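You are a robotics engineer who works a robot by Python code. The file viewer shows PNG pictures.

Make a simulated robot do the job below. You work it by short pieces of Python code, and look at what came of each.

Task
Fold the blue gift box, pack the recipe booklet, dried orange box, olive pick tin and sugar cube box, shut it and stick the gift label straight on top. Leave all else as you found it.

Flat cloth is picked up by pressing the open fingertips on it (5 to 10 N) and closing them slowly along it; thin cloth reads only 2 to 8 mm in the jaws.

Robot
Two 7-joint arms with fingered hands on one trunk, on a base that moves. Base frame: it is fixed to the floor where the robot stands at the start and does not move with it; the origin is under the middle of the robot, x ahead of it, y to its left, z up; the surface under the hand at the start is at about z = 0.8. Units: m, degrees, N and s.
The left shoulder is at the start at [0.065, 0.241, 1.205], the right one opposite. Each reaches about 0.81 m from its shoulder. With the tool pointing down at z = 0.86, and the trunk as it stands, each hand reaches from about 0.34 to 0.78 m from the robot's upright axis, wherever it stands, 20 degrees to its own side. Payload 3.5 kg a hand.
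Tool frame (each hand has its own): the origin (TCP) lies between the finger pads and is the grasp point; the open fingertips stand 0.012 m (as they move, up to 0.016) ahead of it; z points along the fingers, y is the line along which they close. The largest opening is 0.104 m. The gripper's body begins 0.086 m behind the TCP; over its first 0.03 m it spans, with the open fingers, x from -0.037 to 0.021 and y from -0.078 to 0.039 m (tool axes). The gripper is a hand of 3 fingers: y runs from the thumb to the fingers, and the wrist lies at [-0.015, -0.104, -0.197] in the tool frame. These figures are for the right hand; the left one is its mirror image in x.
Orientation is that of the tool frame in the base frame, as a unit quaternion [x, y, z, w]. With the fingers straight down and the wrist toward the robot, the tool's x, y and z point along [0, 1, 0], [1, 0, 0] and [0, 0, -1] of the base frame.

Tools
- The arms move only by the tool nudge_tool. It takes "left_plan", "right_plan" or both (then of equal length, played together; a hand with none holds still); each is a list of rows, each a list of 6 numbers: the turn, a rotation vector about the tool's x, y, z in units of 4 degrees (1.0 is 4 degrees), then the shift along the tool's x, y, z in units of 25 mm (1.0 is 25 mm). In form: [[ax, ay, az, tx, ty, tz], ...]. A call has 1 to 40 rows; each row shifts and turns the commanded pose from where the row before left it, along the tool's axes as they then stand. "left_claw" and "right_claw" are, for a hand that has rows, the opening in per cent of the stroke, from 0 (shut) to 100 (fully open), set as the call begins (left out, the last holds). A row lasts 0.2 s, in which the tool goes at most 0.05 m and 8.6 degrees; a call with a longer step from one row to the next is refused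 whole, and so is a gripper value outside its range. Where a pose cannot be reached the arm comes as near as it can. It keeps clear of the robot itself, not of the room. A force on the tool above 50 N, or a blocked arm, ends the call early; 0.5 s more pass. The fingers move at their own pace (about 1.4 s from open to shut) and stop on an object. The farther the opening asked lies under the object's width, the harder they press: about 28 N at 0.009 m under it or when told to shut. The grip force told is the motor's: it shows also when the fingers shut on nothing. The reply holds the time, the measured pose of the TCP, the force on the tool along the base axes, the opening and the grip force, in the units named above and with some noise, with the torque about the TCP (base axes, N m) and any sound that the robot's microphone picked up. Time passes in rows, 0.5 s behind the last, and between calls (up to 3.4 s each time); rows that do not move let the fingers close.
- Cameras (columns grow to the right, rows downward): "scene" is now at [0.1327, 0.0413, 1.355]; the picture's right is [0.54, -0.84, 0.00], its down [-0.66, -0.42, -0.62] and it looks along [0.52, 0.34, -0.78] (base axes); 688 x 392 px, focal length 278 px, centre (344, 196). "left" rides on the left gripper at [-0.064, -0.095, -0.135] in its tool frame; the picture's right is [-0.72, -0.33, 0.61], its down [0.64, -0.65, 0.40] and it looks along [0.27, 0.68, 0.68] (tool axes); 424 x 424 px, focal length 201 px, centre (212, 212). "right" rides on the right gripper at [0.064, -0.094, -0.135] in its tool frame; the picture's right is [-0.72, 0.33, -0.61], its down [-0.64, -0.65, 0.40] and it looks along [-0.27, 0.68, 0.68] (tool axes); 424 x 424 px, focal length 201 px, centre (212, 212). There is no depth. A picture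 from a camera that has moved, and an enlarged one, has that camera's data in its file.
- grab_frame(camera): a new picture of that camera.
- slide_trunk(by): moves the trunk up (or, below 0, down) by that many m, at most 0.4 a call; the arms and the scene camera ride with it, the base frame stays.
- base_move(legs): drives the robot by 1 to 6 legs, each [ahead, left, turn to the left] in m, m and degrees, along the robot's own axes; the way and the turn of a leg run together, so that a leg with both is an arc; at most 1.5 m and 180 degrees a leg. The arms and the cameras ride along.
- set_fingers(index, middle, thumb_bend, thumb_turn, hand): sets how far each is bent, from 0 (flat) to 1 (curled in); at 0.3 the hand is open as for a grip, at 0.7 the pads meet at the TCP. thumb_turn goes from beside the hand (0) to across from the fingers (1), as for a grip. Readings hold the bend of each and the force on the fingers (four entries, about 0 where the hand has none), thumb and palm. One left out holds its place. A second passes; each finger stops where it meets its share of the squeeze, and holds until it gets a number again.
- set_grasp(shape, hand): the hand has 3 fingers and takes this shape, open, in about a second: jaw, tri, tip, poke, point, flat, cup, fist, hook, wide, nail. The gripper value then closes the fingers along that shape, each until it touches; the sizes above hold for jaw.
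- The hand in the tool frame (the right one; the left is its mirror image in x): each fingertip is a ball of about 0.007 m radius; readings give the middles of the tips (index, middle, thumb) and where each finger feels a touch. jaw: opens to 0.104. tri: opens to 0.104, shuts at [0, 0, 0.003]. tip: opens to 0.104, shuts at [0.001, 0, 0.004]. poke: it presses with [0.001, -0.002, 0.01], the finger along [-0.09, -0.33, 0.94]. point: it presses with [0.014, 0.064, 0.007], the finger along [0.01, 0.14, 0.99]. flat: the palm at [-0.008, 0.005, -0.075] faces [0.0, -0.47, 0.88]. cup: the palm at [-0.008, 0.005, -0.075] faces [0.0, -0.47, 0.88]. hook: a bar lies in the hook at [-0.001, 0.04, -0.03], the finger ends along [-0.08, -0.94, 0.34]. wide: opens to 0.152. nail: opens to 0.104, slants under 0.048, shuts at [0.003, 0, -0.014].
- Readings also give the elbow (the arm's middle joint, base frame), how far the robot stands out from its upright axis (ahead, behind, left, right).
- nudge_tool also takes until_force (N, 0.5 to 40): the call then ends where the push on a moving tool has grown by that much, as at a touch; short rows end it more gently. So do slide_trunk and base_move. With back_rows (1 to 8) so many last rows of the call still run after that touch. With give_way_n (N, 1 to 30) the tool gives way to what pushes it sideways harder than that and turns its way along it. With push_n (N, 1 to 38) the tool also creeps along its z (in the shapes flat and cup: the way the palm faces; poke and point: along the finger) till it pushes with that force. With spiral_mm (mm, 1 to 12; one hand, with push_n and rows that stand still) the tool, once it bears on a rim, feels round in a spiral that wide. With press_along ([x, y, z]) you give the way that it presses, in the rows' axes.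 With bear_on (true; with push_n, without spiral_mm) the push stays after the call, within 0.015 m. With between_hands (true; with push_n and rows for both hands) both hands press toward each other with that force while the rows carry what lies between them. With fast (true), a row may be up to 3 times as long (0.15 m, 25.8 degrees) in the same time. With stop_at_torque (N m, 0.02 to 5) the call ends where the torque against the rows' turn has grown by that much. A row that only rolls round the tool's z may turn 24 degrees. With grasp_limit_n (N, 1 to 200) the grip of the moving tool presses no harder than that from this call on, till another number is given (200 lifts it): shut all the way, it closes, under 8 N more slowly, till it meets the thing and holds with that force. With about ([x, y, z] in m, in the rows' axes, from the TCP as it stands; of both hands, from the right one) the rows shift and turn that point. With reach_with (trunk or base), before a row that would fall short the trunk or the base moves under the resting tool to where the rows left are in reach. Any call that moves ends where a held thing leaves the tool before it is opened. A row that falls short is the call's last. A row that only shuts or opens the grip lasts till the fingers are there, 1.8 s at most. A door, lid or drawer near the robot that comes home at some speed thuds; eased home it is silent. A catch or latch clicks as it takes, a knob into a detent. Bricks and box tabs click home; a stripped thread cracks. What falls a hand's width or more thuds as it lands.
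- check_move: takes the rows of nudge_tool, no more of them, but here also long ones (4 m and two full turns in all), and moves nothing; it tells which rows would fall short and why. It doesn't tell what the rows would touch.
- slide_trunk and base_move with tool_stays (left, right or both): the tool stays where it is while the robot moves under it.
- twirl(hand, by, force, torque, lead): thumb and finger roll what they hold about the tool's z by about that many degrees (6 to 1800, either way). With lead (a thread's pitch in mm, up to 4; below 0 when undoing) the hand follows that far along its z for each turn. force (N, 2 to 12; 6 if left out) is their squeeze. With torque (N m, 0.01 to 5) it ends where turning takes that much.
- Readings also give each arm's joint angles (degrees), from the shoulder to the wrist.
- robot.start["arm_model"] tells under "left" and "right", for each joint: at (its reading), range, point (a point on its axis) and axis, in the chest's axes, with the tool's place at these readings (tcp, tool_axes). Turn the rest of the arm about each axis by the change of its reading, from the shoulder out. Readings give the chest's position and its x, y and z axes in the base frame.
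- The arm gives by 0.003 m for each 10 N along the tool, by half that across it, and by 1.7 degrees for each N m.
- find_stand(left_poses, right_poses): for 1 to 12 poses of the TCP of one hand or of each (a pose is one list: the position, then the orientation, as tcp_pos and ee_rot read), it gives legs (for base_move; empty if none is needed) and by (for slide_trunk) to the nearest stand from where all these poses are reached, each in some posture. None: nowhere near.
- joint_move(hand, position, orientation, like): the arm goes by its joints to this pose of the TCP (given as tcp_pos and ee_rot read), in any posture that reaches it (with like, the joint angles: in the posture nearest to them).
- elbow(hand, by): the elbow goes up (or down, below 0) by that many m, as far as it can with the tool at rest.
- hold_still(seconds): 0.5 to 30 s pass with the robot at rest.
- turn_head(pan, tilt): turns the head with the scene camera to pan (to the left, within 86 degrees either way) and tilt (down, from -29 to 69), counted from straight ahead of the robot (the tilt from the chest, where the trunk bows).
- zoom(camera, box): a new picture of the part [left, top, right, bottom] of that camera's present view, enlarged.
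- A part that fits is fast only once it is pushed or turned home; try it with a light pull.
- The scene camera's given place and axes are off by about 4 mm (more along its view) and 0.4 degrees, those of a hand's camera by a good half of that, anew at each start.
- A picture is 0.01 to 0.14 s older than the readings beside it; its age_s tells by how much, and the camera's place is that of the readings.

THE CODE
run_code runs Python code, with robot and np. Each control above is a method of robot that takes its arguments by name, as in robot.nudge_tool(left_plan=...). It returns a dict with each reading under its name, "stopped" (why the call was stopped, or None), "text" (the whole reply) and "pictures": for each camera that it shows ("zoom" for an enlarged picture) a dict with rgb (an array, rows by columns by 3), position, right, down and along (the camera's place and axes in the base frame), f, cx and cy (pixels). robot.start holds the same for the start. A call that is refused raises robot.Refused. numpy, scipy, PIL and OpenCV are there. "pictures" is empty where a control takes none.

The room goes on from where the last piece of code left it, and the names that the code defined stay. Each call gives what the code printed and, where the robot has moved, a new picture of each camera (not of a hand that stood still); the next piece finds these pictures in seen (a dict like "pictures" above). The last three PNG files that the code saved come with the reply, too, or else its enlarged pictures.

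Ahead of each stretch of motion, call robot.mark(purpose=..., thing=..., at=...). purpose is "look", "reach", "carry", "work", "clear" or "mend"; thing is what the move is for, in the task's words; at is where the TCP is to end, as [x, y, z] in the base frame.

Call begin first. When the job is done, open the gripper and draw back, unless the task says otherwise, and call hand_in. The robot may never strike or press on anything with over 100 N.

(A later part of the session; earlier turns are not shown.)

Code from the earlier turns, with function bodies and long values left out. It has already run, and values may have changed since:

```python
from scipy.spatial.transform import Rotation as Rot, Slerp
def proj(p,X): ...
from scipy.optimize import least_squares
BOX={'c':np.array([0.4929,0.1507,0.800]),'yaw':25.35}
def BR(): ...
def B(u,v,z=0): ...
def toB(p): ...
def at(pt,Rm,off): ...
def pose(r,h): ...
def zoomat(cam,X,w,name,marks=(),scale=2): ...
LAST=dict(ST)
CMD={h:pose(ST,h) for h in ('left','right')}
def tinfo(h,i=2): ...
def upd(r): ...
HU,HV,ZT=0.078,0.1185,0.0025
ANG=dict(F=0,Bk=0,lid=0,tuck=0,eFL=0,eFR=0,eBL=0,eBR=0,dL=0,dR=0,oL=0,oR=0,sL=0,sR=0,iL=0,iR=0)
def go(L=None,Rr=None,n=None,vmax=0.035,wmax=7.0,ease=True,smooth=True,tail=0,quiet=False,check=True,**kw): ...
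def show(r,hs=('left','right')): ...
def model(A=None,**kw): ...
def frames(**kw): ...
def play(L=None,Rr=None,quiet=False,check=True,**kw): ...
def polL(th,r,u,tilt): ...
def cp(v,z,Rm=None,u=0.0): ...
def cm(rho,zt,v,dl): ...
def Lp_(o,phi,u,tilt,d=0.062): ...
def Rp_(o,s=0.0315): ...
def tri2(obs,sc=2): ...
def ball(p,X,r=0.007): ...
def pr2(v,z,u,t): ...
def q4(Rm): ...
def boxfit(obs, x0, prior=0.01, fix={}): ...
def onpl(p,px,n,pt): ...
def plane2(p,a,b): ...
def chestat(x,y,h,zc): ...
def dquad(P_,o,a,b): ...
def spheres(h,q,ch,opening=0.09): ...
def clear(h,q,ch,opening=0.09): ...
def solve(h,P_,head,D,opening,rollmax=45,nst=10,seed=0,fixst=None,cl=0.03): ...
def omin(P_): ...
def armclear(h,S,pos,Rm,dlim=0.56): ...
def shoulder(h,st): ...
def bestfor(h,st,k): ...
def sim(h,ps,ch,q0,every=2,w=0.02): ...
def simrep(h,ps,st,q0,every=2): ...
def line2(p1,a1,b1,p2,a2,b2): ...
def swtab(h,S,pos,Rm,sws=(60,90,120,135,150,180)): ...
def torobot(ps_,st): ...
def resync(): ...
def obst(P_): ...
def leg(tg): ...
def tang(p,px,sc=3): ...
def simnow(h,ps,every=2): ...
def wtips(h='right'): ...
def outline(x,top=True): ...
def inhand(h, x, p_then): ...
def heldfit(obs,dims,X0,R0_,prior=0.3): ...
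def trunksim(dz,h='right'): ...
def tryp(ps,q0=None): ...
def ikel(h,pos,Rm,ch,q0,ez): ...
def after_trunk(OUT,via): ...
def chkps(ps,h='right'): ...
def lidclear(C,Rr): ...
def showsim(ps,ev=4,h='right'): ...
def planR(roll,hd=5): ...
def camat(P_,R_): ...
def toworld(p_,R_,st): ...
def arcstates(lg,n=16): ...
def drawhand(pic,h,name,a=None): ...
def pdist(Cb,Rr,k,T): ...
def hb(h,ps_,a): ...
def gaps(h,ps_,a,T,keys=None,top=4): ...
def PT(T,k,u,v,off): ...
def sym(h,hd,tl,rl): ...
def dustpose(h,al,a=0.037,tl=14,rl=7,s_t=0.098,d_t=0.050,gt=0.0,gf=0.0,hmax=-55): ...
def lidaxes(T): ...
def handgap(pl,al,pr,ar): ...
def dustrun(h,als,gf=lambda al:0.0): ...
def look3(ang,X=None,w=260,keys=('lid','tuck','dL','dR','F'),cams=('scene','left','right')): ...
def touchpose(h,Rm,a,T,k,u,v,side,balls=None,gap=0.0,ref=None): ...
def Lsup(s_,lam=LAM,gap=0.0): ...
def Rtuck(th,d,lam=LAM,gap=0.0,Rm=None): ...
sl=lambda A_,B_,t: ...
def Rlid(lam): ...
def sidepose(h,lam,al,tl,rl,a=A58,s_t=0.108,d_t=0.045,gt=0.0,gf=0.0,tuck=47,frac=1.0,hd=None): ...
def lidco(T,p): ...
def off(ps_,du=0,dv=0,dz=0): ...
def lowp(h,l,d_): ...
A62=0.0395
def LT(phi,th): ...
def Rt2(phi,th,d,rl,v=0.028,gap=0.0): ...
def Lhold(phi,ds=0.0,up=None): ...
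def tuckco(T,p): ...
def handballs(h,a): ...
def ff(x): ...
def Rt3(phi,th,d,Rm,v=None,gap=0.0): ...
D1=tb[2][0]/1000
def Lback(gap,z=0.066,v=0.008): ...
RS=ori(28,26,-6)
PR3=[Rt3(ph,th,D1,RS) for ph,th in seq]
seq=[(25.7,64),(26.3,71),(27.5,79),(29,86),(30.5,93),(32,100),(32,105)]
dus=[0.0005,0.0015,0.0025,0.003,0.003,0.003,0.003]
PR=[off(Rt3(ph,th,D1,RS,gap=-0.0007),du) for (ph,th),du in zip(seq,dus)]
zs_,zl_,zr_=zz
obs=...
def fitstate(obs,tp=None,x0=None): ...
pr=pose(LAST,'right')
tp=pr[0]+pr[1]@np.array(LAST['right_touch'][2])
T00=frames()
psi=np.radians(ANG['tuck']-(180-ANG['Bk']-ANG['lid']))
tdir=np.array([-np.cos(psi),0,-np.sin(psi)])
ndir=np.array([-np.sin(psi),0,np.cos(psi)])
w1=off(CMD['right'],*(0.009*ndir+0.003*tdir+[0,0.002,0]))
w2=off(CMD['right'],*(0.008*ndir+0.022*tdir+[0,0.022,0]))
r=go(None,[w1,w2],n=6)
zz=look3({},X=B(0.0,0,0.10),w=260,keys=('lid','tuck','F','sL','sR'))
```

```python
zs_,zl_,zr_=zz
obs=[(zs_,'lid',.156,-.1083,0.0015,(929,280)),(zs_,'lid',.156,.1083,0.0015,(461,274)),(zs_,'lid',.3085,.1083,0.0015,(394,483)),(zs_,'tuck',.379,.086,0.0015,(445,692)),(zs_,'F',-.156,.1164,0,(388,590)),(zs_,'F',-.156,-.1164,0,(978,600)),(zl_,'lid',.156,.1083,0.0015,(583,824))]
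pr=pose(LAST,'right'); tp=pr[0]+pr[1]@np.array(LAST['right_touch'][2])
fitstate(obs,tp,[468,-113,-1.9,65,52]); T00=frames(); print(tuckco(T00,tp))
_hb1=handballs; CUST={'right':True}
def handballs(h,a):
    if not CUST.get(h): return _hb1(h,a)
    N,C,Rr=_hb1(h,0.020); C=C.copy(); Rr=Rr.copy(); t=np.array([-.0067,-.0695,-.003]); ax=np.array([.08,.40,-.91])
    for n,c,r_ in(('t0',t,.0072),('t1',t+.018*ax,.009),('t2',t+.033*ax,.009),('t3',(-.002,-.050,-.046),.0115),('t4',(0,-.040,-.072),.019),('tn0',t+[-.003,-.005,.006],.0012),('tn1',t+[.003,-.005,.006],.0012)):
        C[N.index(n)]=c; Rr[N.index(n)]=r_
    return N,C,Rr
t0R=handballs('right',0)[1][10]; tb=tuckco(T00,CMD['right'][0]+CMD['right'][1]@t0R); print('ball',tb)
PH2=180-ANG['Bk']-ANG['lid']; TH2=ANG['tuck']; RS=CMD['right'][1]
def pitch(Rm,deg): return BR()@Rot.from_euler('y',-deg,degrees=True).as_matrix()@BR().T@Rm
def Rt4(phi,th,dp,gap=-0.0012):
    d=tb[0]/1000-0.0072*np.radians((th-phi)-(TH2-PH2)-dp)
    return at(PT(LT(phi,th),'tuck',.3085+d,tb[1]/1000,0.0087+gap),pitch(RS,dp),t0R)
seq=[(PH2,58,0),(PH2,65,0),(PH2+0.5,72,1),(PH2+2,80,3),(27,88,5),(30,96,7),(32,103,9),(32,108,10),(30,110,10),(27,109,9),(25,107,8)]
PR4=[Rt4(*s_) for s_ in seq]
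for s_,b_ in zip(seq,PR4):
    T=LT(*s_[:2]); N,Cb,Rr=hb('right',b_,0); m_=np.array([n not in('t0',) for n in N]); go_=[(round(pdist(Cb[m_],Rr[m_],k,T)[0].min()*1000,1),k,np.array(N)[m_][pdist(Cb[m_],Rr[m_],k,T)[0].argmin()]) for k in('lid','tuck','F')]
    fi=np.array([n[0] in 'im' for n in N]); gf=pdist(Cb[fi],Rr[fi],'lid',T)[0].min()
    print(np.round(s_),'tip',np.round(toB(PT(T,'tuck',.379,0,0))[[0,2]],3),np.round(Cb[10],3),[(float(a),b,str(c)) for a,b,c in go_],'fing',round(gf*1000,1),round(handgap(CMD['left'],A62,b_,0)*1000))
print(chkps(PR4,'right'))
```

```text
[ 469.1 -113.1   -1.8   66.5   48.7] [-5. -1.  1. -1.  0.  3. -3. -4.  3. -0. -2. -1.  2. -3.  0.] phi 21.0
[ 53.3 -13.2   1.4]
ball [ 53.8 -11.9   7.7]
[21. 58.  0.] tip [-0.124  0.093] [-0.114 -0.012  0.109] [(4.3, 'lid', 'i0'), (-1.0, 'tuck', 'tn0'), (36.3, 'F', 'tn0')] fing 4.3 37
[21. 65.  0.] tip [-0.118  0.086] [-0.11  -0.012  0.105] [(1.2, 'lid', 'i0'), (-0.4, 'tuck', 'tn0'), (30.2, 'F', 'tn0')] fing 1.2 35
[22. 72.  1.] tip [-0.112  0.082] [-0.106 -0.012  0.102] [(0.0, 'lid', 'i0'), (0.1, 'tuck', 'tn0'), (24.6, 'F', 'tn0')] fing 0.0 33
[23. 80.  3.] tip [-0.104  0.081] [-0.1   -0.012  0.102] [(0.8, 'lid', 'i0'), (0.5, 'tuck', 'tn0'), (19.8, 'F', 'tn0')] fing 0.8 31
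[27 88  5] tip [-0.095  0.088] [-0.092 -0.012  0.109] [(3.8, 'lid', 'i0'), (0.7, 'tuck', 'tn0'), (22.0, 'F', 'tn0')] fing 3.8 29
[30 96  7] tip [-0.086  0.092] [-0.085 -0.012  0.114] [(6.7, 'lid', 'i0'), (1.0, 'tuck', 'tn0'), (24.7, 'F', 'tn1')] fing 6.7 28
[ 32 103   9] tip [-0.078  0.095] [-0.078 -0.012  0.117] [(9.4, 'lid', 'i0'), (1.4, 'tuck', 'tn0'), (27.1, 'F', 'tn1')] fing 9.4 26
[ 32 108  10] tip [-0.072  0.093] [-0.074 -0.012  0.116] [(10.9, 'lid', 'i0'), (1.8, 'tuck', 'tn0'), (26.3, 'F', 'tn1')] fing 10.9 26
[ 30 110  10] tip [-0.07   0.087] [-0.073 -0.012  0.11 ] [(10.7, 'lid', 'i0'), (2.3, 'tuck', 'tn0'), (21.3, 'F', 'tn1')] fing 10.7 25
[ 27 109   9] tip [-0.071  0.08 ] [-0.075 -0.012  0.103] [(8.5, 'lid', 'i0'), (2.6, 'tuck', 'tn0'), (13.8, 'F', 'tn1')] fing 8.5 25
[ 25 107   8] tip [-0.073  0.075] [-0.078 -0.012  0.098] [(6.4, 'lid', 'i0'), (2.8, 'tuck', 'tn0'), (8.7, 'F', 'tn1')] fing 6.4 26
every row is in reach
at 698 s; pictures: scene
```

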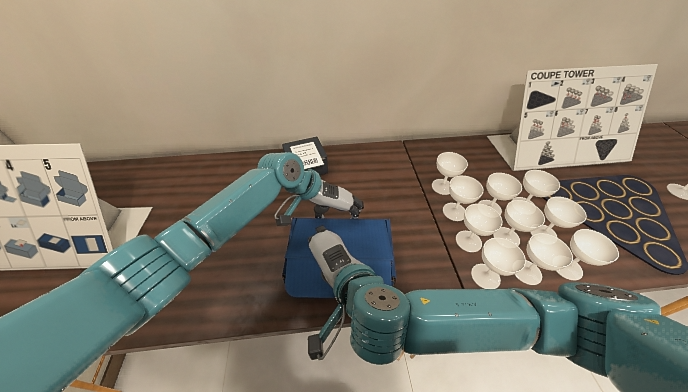

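```python
seq=[(PH2,54,0.7),(PH2+0.3,61,2.3),(PH2+0.8,68,4),(PH2+1.6,75,5.2),(PH2+3,82,6.2)]
PR4=[off(Rt4(*s_),du) for s_,du in zip(seq,(0,0.0005,0.001,0.0015,0.002))]
robot.mark(purpose='work',thing='tuck flap and lid of the blue gift box (tuck in and shut)',at=[float(x) for x in Rt4(25,107,8)[0]])
r=play(None,PR4); show(r,['left']); tinfo('left'); tinfo('right'); print(LAST['right_fingertips'],LAST['right_bend'])
zz=look3(dict(lid=180-ANG['Bk']-PH2-3,tuck=82),X=B(0.0,0,0.10),w=260,keys=('lid','tuck','F','sL','sR'))
```

```text
t 699.1 stopped: 
  right B [-47.6  26.2 137.8] err [-0.9  0.7  1.9] 0.6deg F(B) [-2.99 -0.3   1.3 ] w 0.0779 g 1.8 ff [0.0, 0.1, 0.0, 0.1, 3.0, 0.1] q [44, 21, -90, 114, -26, -73, 71]
t 699.1 stopped: 
  left B [91.8  8.9 69.4] err [1.1 1.3 0.4] 0.6deg F(B) [2.89 0.49 1.3 ] w 0.0653 g 0.1 ff [1.8, 0.0, 0.0, 0.1, 0.7, 0.0] q [52, 8, -50, 56, 65, -57, -66]
left tips [[90.1, -31.5, 64.7], [106.2, -29.4, 68.5], [90.9, 48.8, 66.6]] touch [[78.8, -35.9, 80.1], None, [79.1, 53.2, 80.6]]
right tips [[-33.0, 40.5, 143.3], [-25.6, 24.7, 146.5], [-99.9, -10.4, 105.4]] touch [None, None, [-95.1, -10.5, 101.2]]
[[0.0056, 0.0199, 0.0046], [-0.0121, 0.02, 0.0039], [-0.0052, -0.0713, -0.004]] [0.6, 0.6, 0.14, 1.0]
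at 699 s; pictures: scene, right, a.png, b.png, c.png
```

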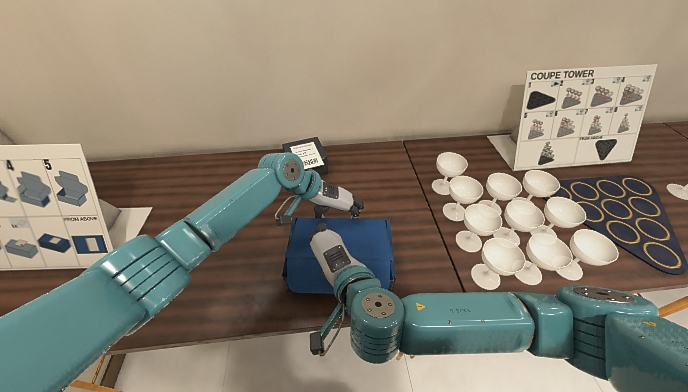

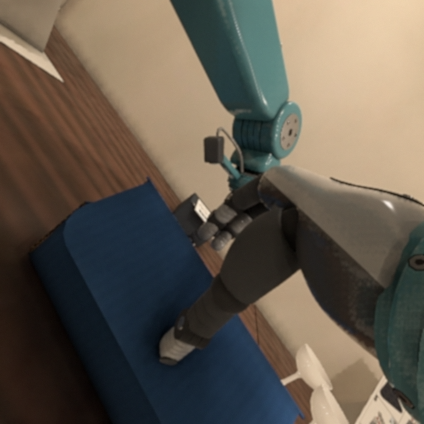

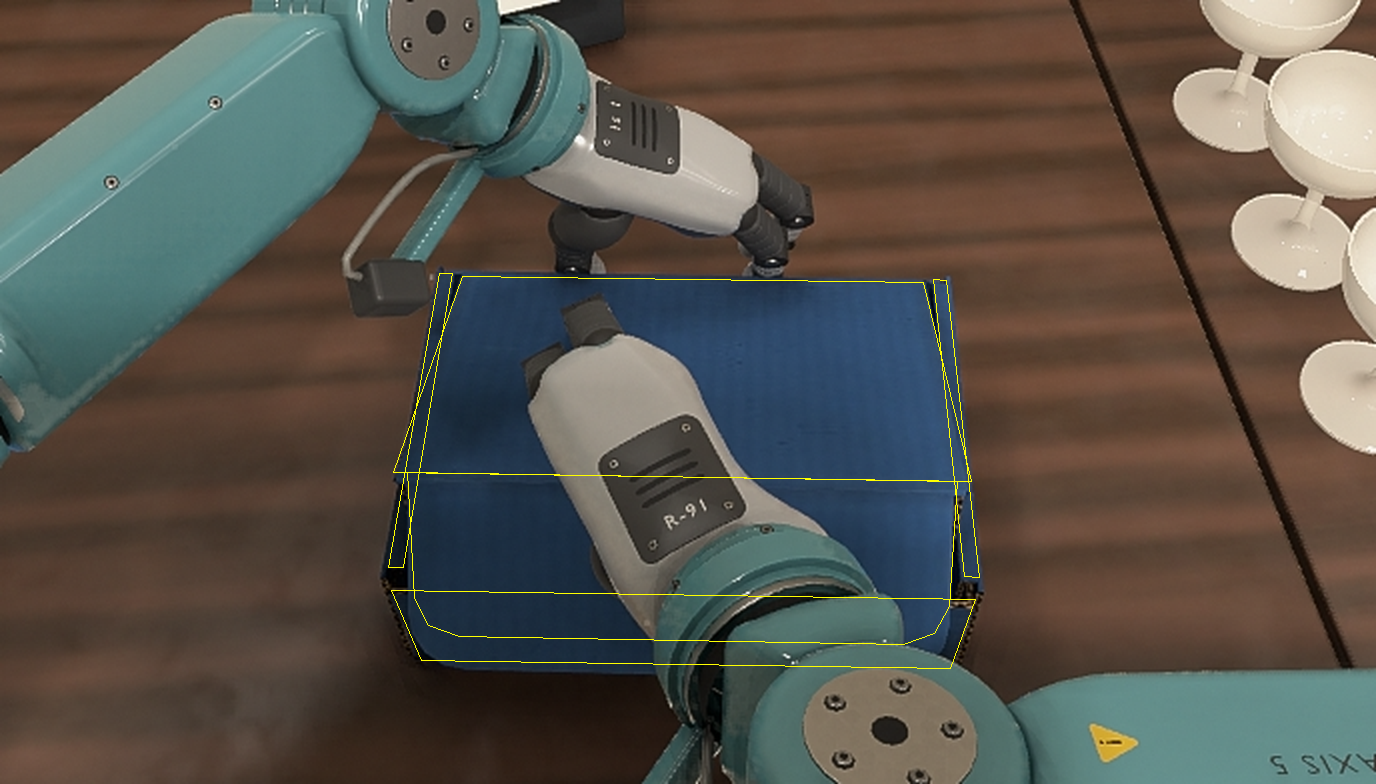

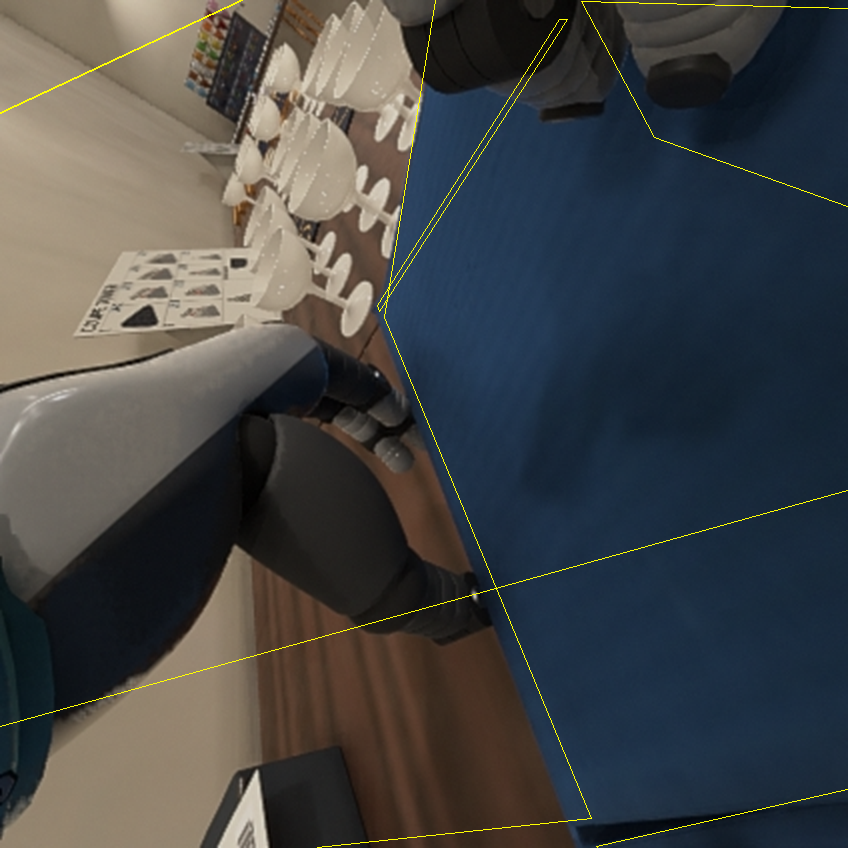

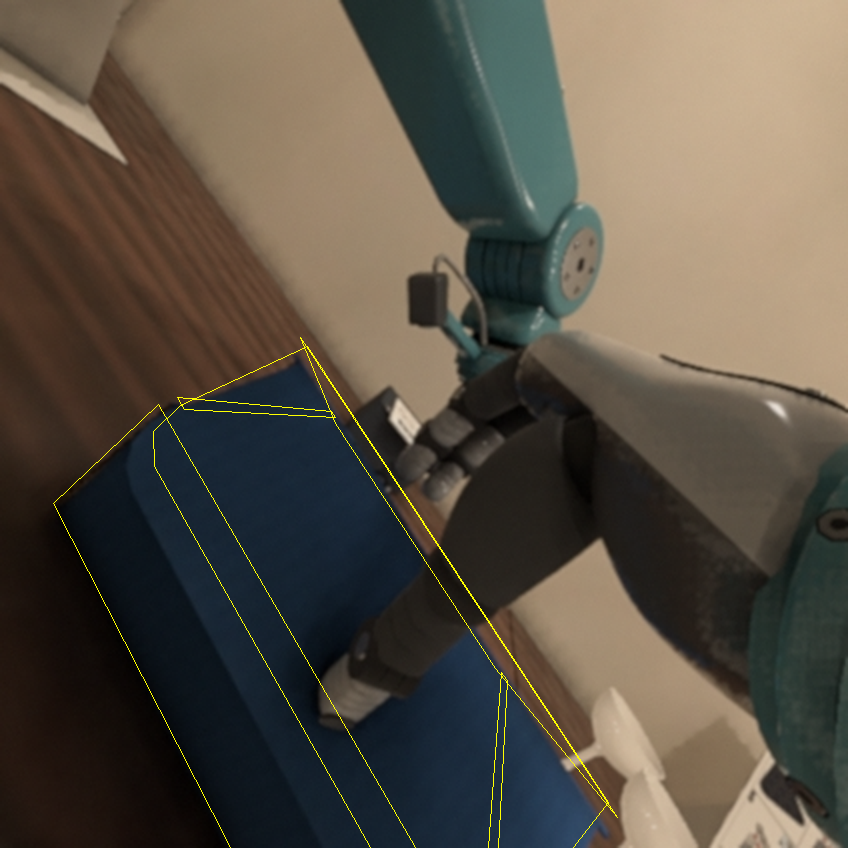

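```python
zs_,zl_,zr_=zz
obs=[(zs_,'lid',.156,-.1083,0.0015,(929,279)),(zs_,'lid',.156,.1083,0.0015,(461,273)),(zs_,'lid',.3085,.1083,0.0015,(394,481)),(zs_,'lid',.3085,-.1083,0.0015,(970,492)),(zs_,'tuck',.379,.086,0.0015,(452,667)),(zs_,'F',-.156,.1164,0,(388,590)),(zs_,'F',-.156,-.1164,0,(978,600)),(zl_,'lid',.156,.1083,0.0015,(579,826))]
pr=pose(LAST,'right'); tp=pr[0]+pr[1]@np.array(LAST['right_touch'][2])
fitstate(obs,tp,[469,-113,-1.8,65,72]); T00=frames(); print(tuckco(T00,tp))
tipR=pr[0]+pr[1]@np.array(LAST['right_fingertips'][2]); print(tuckco(T00,tipR), 'tip',np.round(toB(PT(T00,'tuck',.379,0,0)),4),'Ftop',np.round(toB(PT(T00,'F',-.156,0,0)),4))
m=model(); z1=zoomat('scene',B(-0.08,0.10,0.09),70,'a.png',[m[k] for k in('lid','tuck','F')]); z2=zoomat('scene',B(-0.08,-0.10,0.09),70,'b.png',[m[k] for k in('lid','tuck','F')])
z3=zoomat('right',B(-0.085,0.09,0.09),130,'c.png',[m[k] for k in('lid','tuck','F')])
```

```text
[ 470.1 -112.7   -2.    66.4   71.9] [-6. -0.  1. -2. -0.  2. -2.  1.  3. -4.  2. -3. -4. -2.  3. -3. -3.] phi 21.1
[ 44.4 -11.3   0.4]
[ 44.2 -11.2   6.8] tip [-0.1123 -0.      0.0808] Ftop [-0.0823  0.      0.0804]
at 699 s; pictures: a.png, b.png, c.png
```

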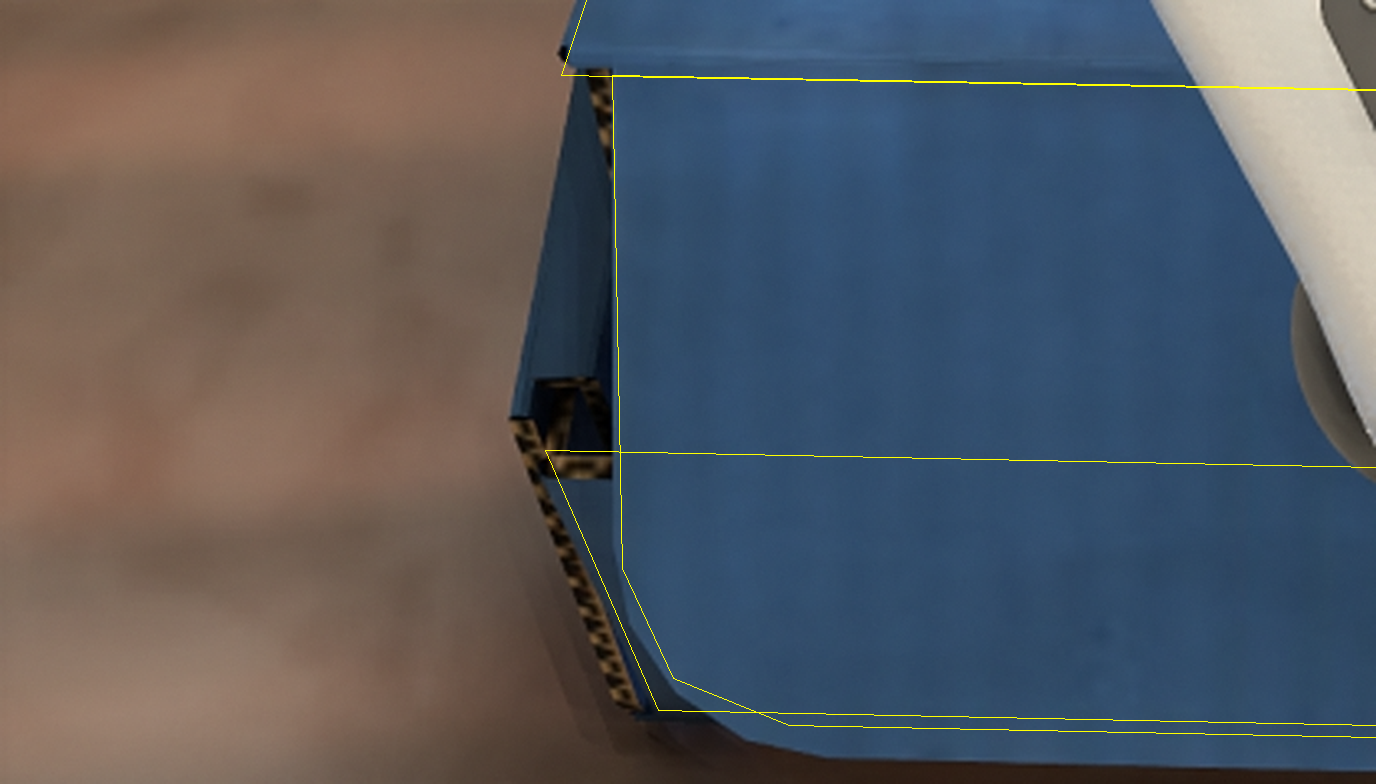

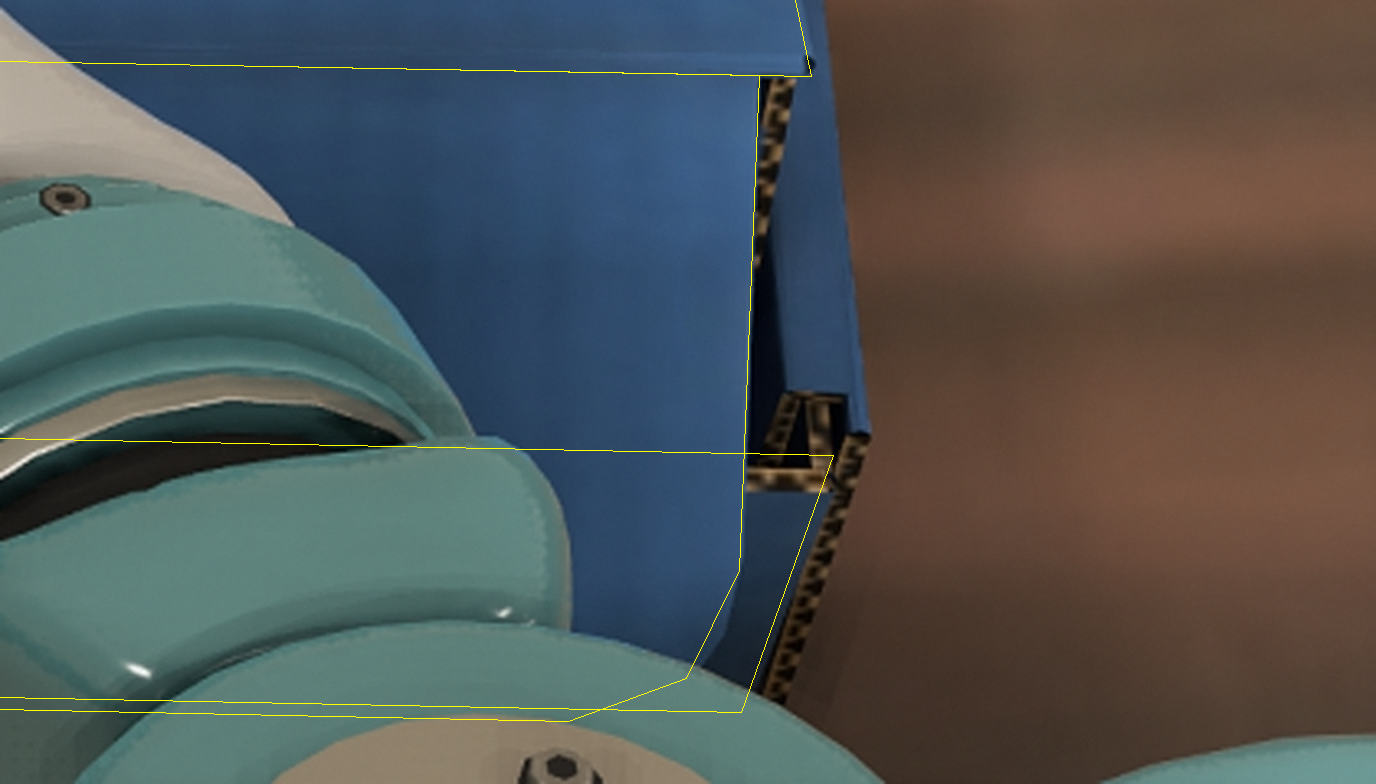

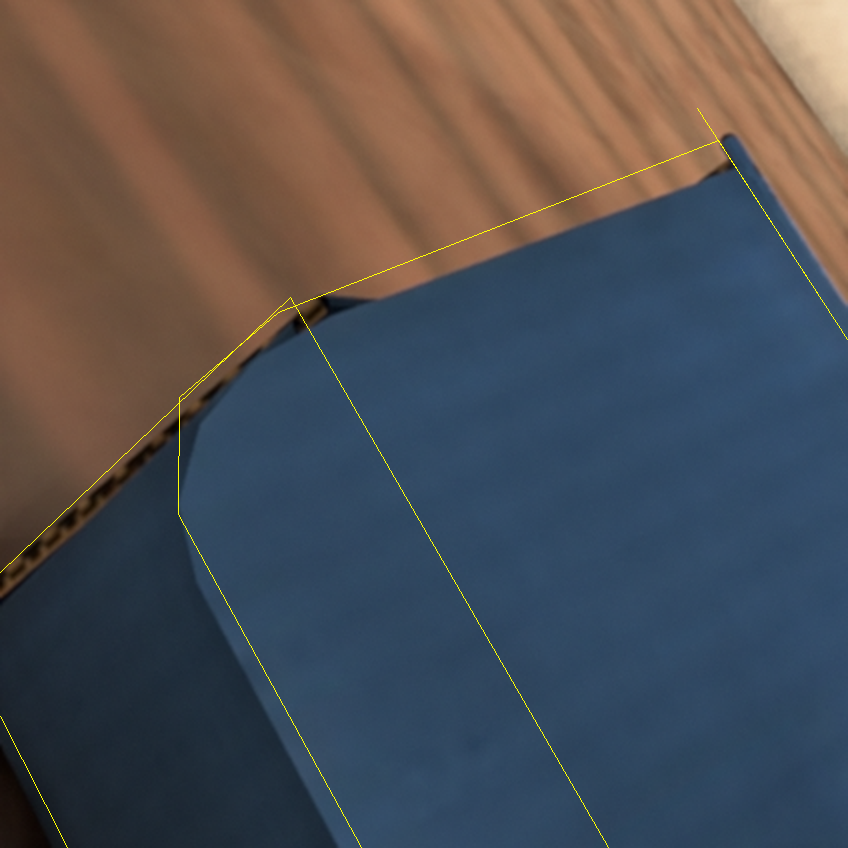

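```python
ANG['F']=85.7
def rel_path(seq,d0,ph0,th0,extra):
    t_=np.array(LAST['right_fingertips'][2]); p0,R0_=CMD['right']; c0=p0+R0_@t_
    n0=PT(LT(ph0,th0),'tuck',.3085+d0,0,0.008); out=[]
    for (ph,th,dp),e in zip(seq,extra):
        d=d0-0.0072*np.radians((th-ph)-(th0-ph0)-dp); T=LT(ph,th)
        out.append(at(c0+PT(T,'tuck',.3085+d,0,0.008-e)-n0,pitch(R0_,dp),t_))
    return out
PH3=180-ANG['Bk']-ANG['lid']; TH3=71
seq=[(PH3,76,0.5),(PH3,82,1),(PH3+0.3,87,1.5),(PH3+2,90,2)]
PR=rel_path(seq,0.044,PH3,TH3,[0.0003,0.0008,0.0013,0.0015])
for s_,b_ in zip(seq,PR): print(np.round(toB(b_[0]),4),gaps('right',b_,0,LT(*s_[:2]),top=3))
r=play(None,PR); show(r,['left']); tinfo('right'); print(LAST['right_fingertips'],LAST['right_bend'])
zz=look3(dict(lid=180-ANG['Bk']-PH3-2,tuck=90),X=B(0.0,0,0.10),w=260,keys=('lid','tuck','F','sL','sR'))
```

```text
[-0.0448  0.0248  0.1337] [(np.float64(-7.2), 'tuck', 't0', 'out'), (np.float64(9.0), 'lid', 'i0', 'out'), (np.float64(14.2), 'F', 'tn0', 'out')]
[-0.0409  0.0248  0.1314] [(np.float64(-7.2), 'tuck', 't0', 'out'), (np.float64(8.4), 'lid', 'i0', 'out'), (np.float64(10.1), 'F', 'tn0', 'out')]
[-0.0374  0.0248  0.1308] [(np.float64(-7.2), 'tuck', 't0', 'out'), (np.float64(7.8), 'F', 'tn1', 'out'), (np.float64(8.6), 'lid', 'i0', 'out')]
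[-0.0349  0.0248  0.1349] [(np.float64(-7.2), 'tuck', 't0', 'out'), (np.float64(10.1), 'lid', 'i0', 'out'), (np.float64(11.1), 'F', 'tn1', 'in')]
t 700.4 stopped: 
  right B [-37.2  26.3 134.9] err [-2.3  1.4  0. ] 0.7deg F(B) [-4.99 -0.38  0.8 ] w 0.0781 g 2.5 ff [0.0, 0.0, 0.0, 0.0, 4.4, 0.0] q [45, 21, -89, 111, -28, -71, 72]
t 700.4 stopped: 
  left B [91.6  9.5 69.2] err [1.9 2.  0.2] 0.7deg F(B) [ 4.18  0.65 -0.2 ] w 0.0634 g 0.1 ff [2.3, 0.1, 0.0, 0.0, 1.2, 0.1] q [52, 8, -50, 56, 65, -57, -66]
right tips [[-22.7, 40.6, 140.8], [-15.5, 24.8, 144.4], [-88.9, -9.7, 101.2]] touch [None, None, [-84.5, -10.5, 97.5]]
[[0.0056, 0.0199, 0.0046], [-0.0121, 0.02, 0.0039], [-0.0043, -0.0712, -0.0045]] [0.6, 0.6, 0.12, 0.99]
at 700 s; pictures: scene, right, a.png, b.png, c.png
```

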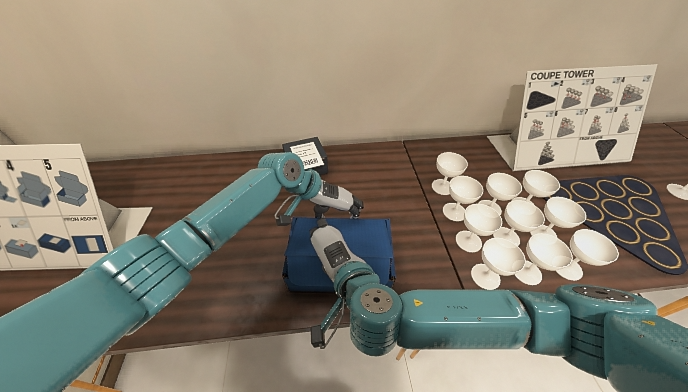

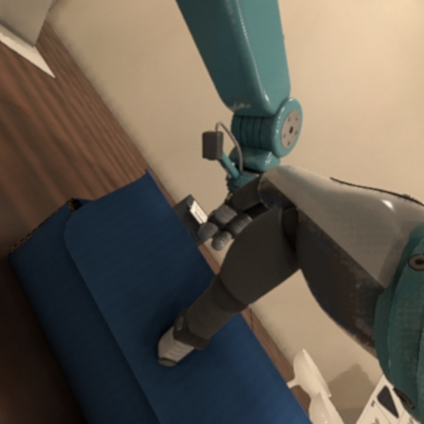

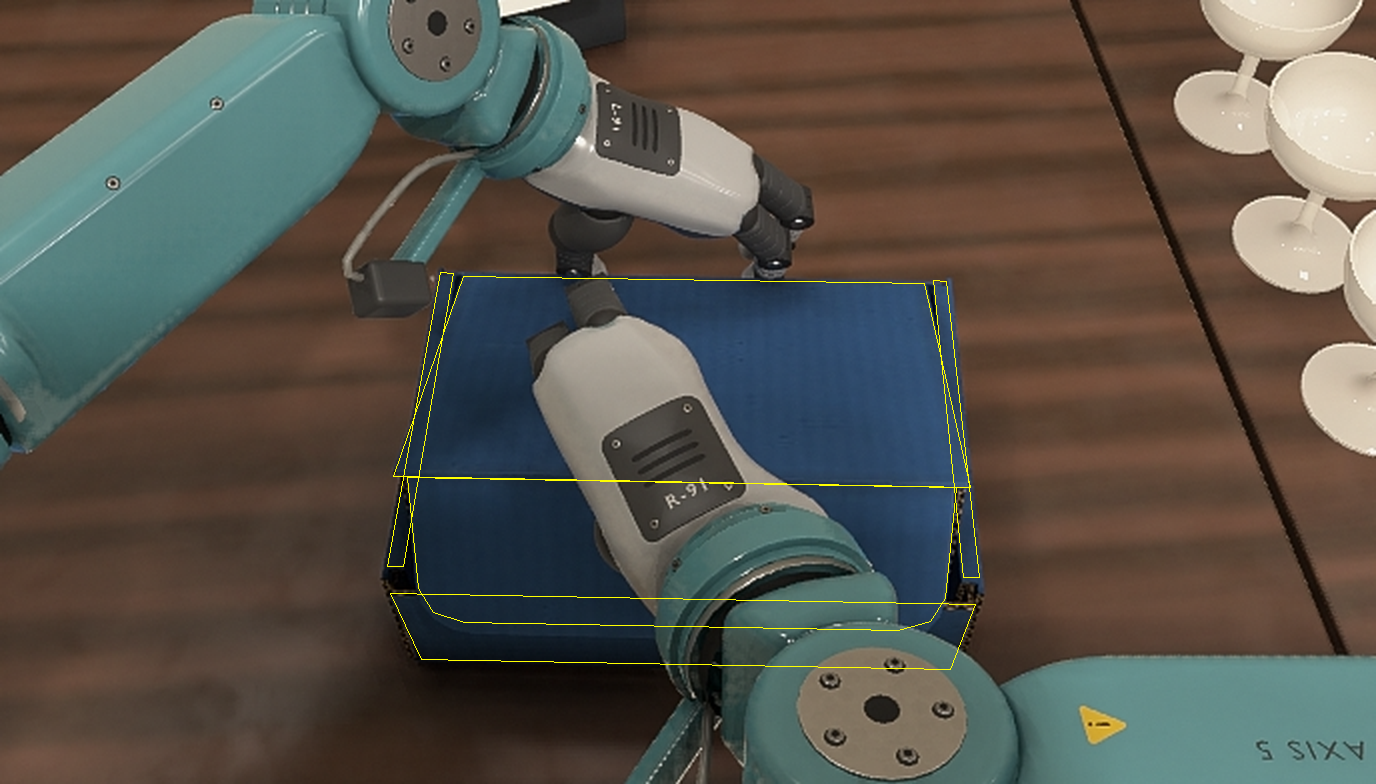

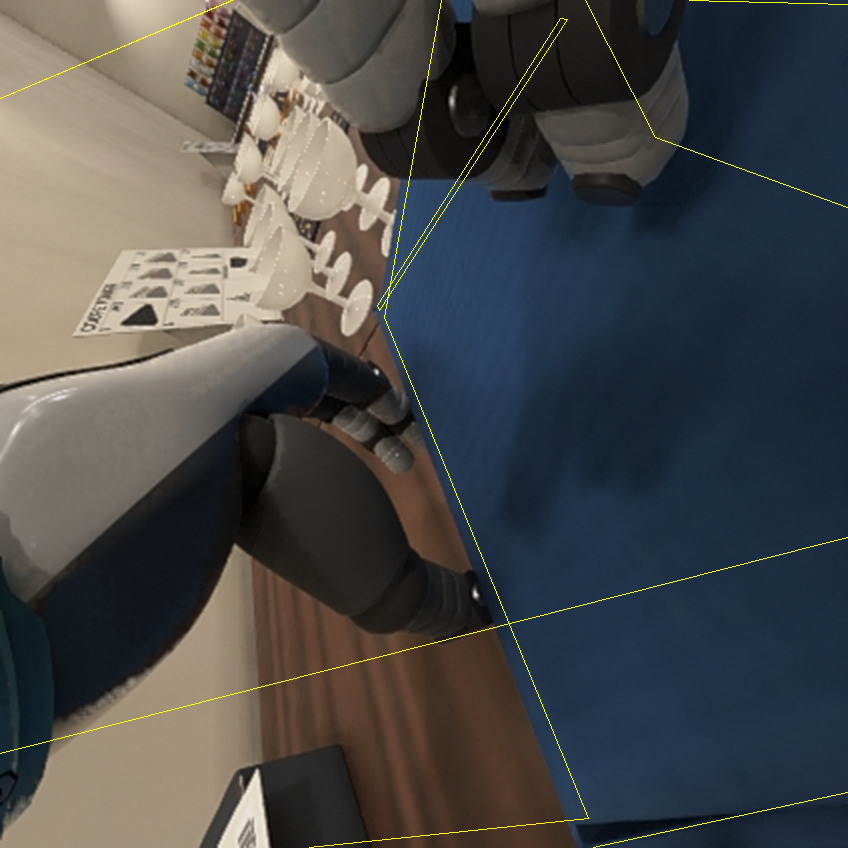

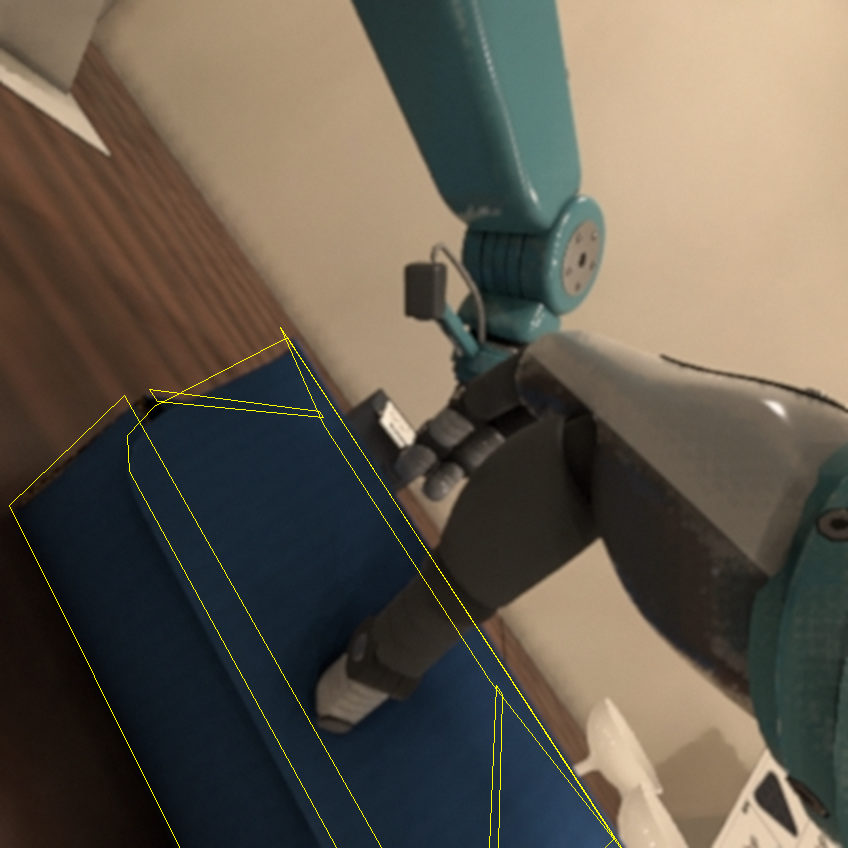

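```python
zs_,zl_,zr_=zz
obs=[(zs_,'lid',.156,-.1083,0.0015,(929,280)),(zs_,'lid',.156,.1083,0.0015,(461,274)),(zs_,'lid',.3085,.1083,0.0015,(393,477)),(zs_,'lid',.3085,-.1083,0.0015,(970,488)),(zs_,'tuck',.380,.08,0.0015,(470,634)),(zs_,'F',-.156,.1164,0,(389,594)),(zs_,'F',-.156,-.1164,0,(977,605)),(zl_,'lid',.156,.1083,0.0015,(578,826))]
pr=pose(LAST,'right'); tipR=pr[0]+pr[1]@np.array(LAST['right_fingertips'][2])
fitstate(obs,None,[470,-113,-1.9,65,86]); T00=frames(); print(tuckco(T00,tipR))
PH4=180-ANG['Bk']-ANG['lid']; TH4=ANG['tuck']; D4=tuckco(T00,tipR)[0]/1000
seq=[(PH4+2,TH4+2.5,0.5),(PH4+4.5,TH4+6,1.2),(29.5,97,2),(31,102,2.7),(31.5,106,3),(31,108,3)]
PR=rel_path(seq,D4,PH4,TH4,[0.0002,0.0004,0.0006,0.0008,0.001,0.001])
for s_,b_ in zip(seq,PR): T=LT(*s_[:2]); print(np.round(s_),np.round(toB(b_[0]),4),'tip',np.round(toB(PT(T,'tuck',.380,0,0))[[0,2]],4),round(handgap(CMD['left'],A62,b_,0)*1000))
r=play(None,PR); show(r,['left']); tinfo('right'); print(LAST['right_fingertips'],LAST['right_bend'])
zz=look3(dict(lid=180-ANG['Bk']-31,tuck=108),X=B(0.0,0,0.10),w=260,keys=('lid','tuck','F','sL','sR'))
```

```text
[ 470.4 -112.2   -2.1   65.1   87. ] [-5.  1.  2. -2. -0. -1. -1. -0.  7.  1. -0. -2. -3. -1.  4. -3.] phi 22.4
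[ 43.6 -10.4   4.5]
[24. 89.  0.] [-0.0329  0.0243  0.1399] tip [-0.0944  0.0787] 26
[27. 93.  1.] [-0.0296  0.0243  0.146 ] tip [-0.0904  0.0842] 26
[30. 97.  2.] [-0.0258  0.0243  0.1521] tip [-0.0855  0.0895] 25
[ 31. 102.   3.] [-0.0216  0.0243  0.1551] tip [-0.0794  0.0914] 25
[ 32. 106.   3.] [-0.0184  0.0243  0.1556] tip [-0.0745  0.0912] 25
[ 31 108   3] [-0.0173  0.0243  0.154 ] tip [-0.0722  0.0893] 25
t 702.1 stopped: 
  right B [-18.5  26.5 155.8] err [-1.2  2.2  1.8] 0.6deg F(B) [-3.58 -0.53  1.3 ] w 0.078 g 1.9 ff [0.0, 0.0, 0.1, 0.0, 4.2, 0.1] q [47, 21, -89, 111, -28, -70, 71]
t 702.1 stopped: 
  left B [91.3  9.3 69.5] err [1.9 2.1 0.5] 0.7deg F(B) [3.47 0.93 1.  ] w 0.0591 g 0.7 ff [2.5, 0.0, 0.0, 0.0, 0.8, 0.1] q [52, 8, -50, 56, 65, -57, -66]
right tips [[-4.5, 41.0, 162.4], [2.7, 25.3, 166.4], [-68.1, -10.0, 119.5]] touch [None, None, [-62.9, -9.8, 117.2]]
[[0.0056, 0.0199, 0.0046], [-0.0121, 0.02, 0.0039], [-0.0043, -0.0712, -0.0045]] [0.6, 0.6, 0.12, 0.99]
at 702 s; pictures: scene, right, left, a.png, b.png, c.png
```

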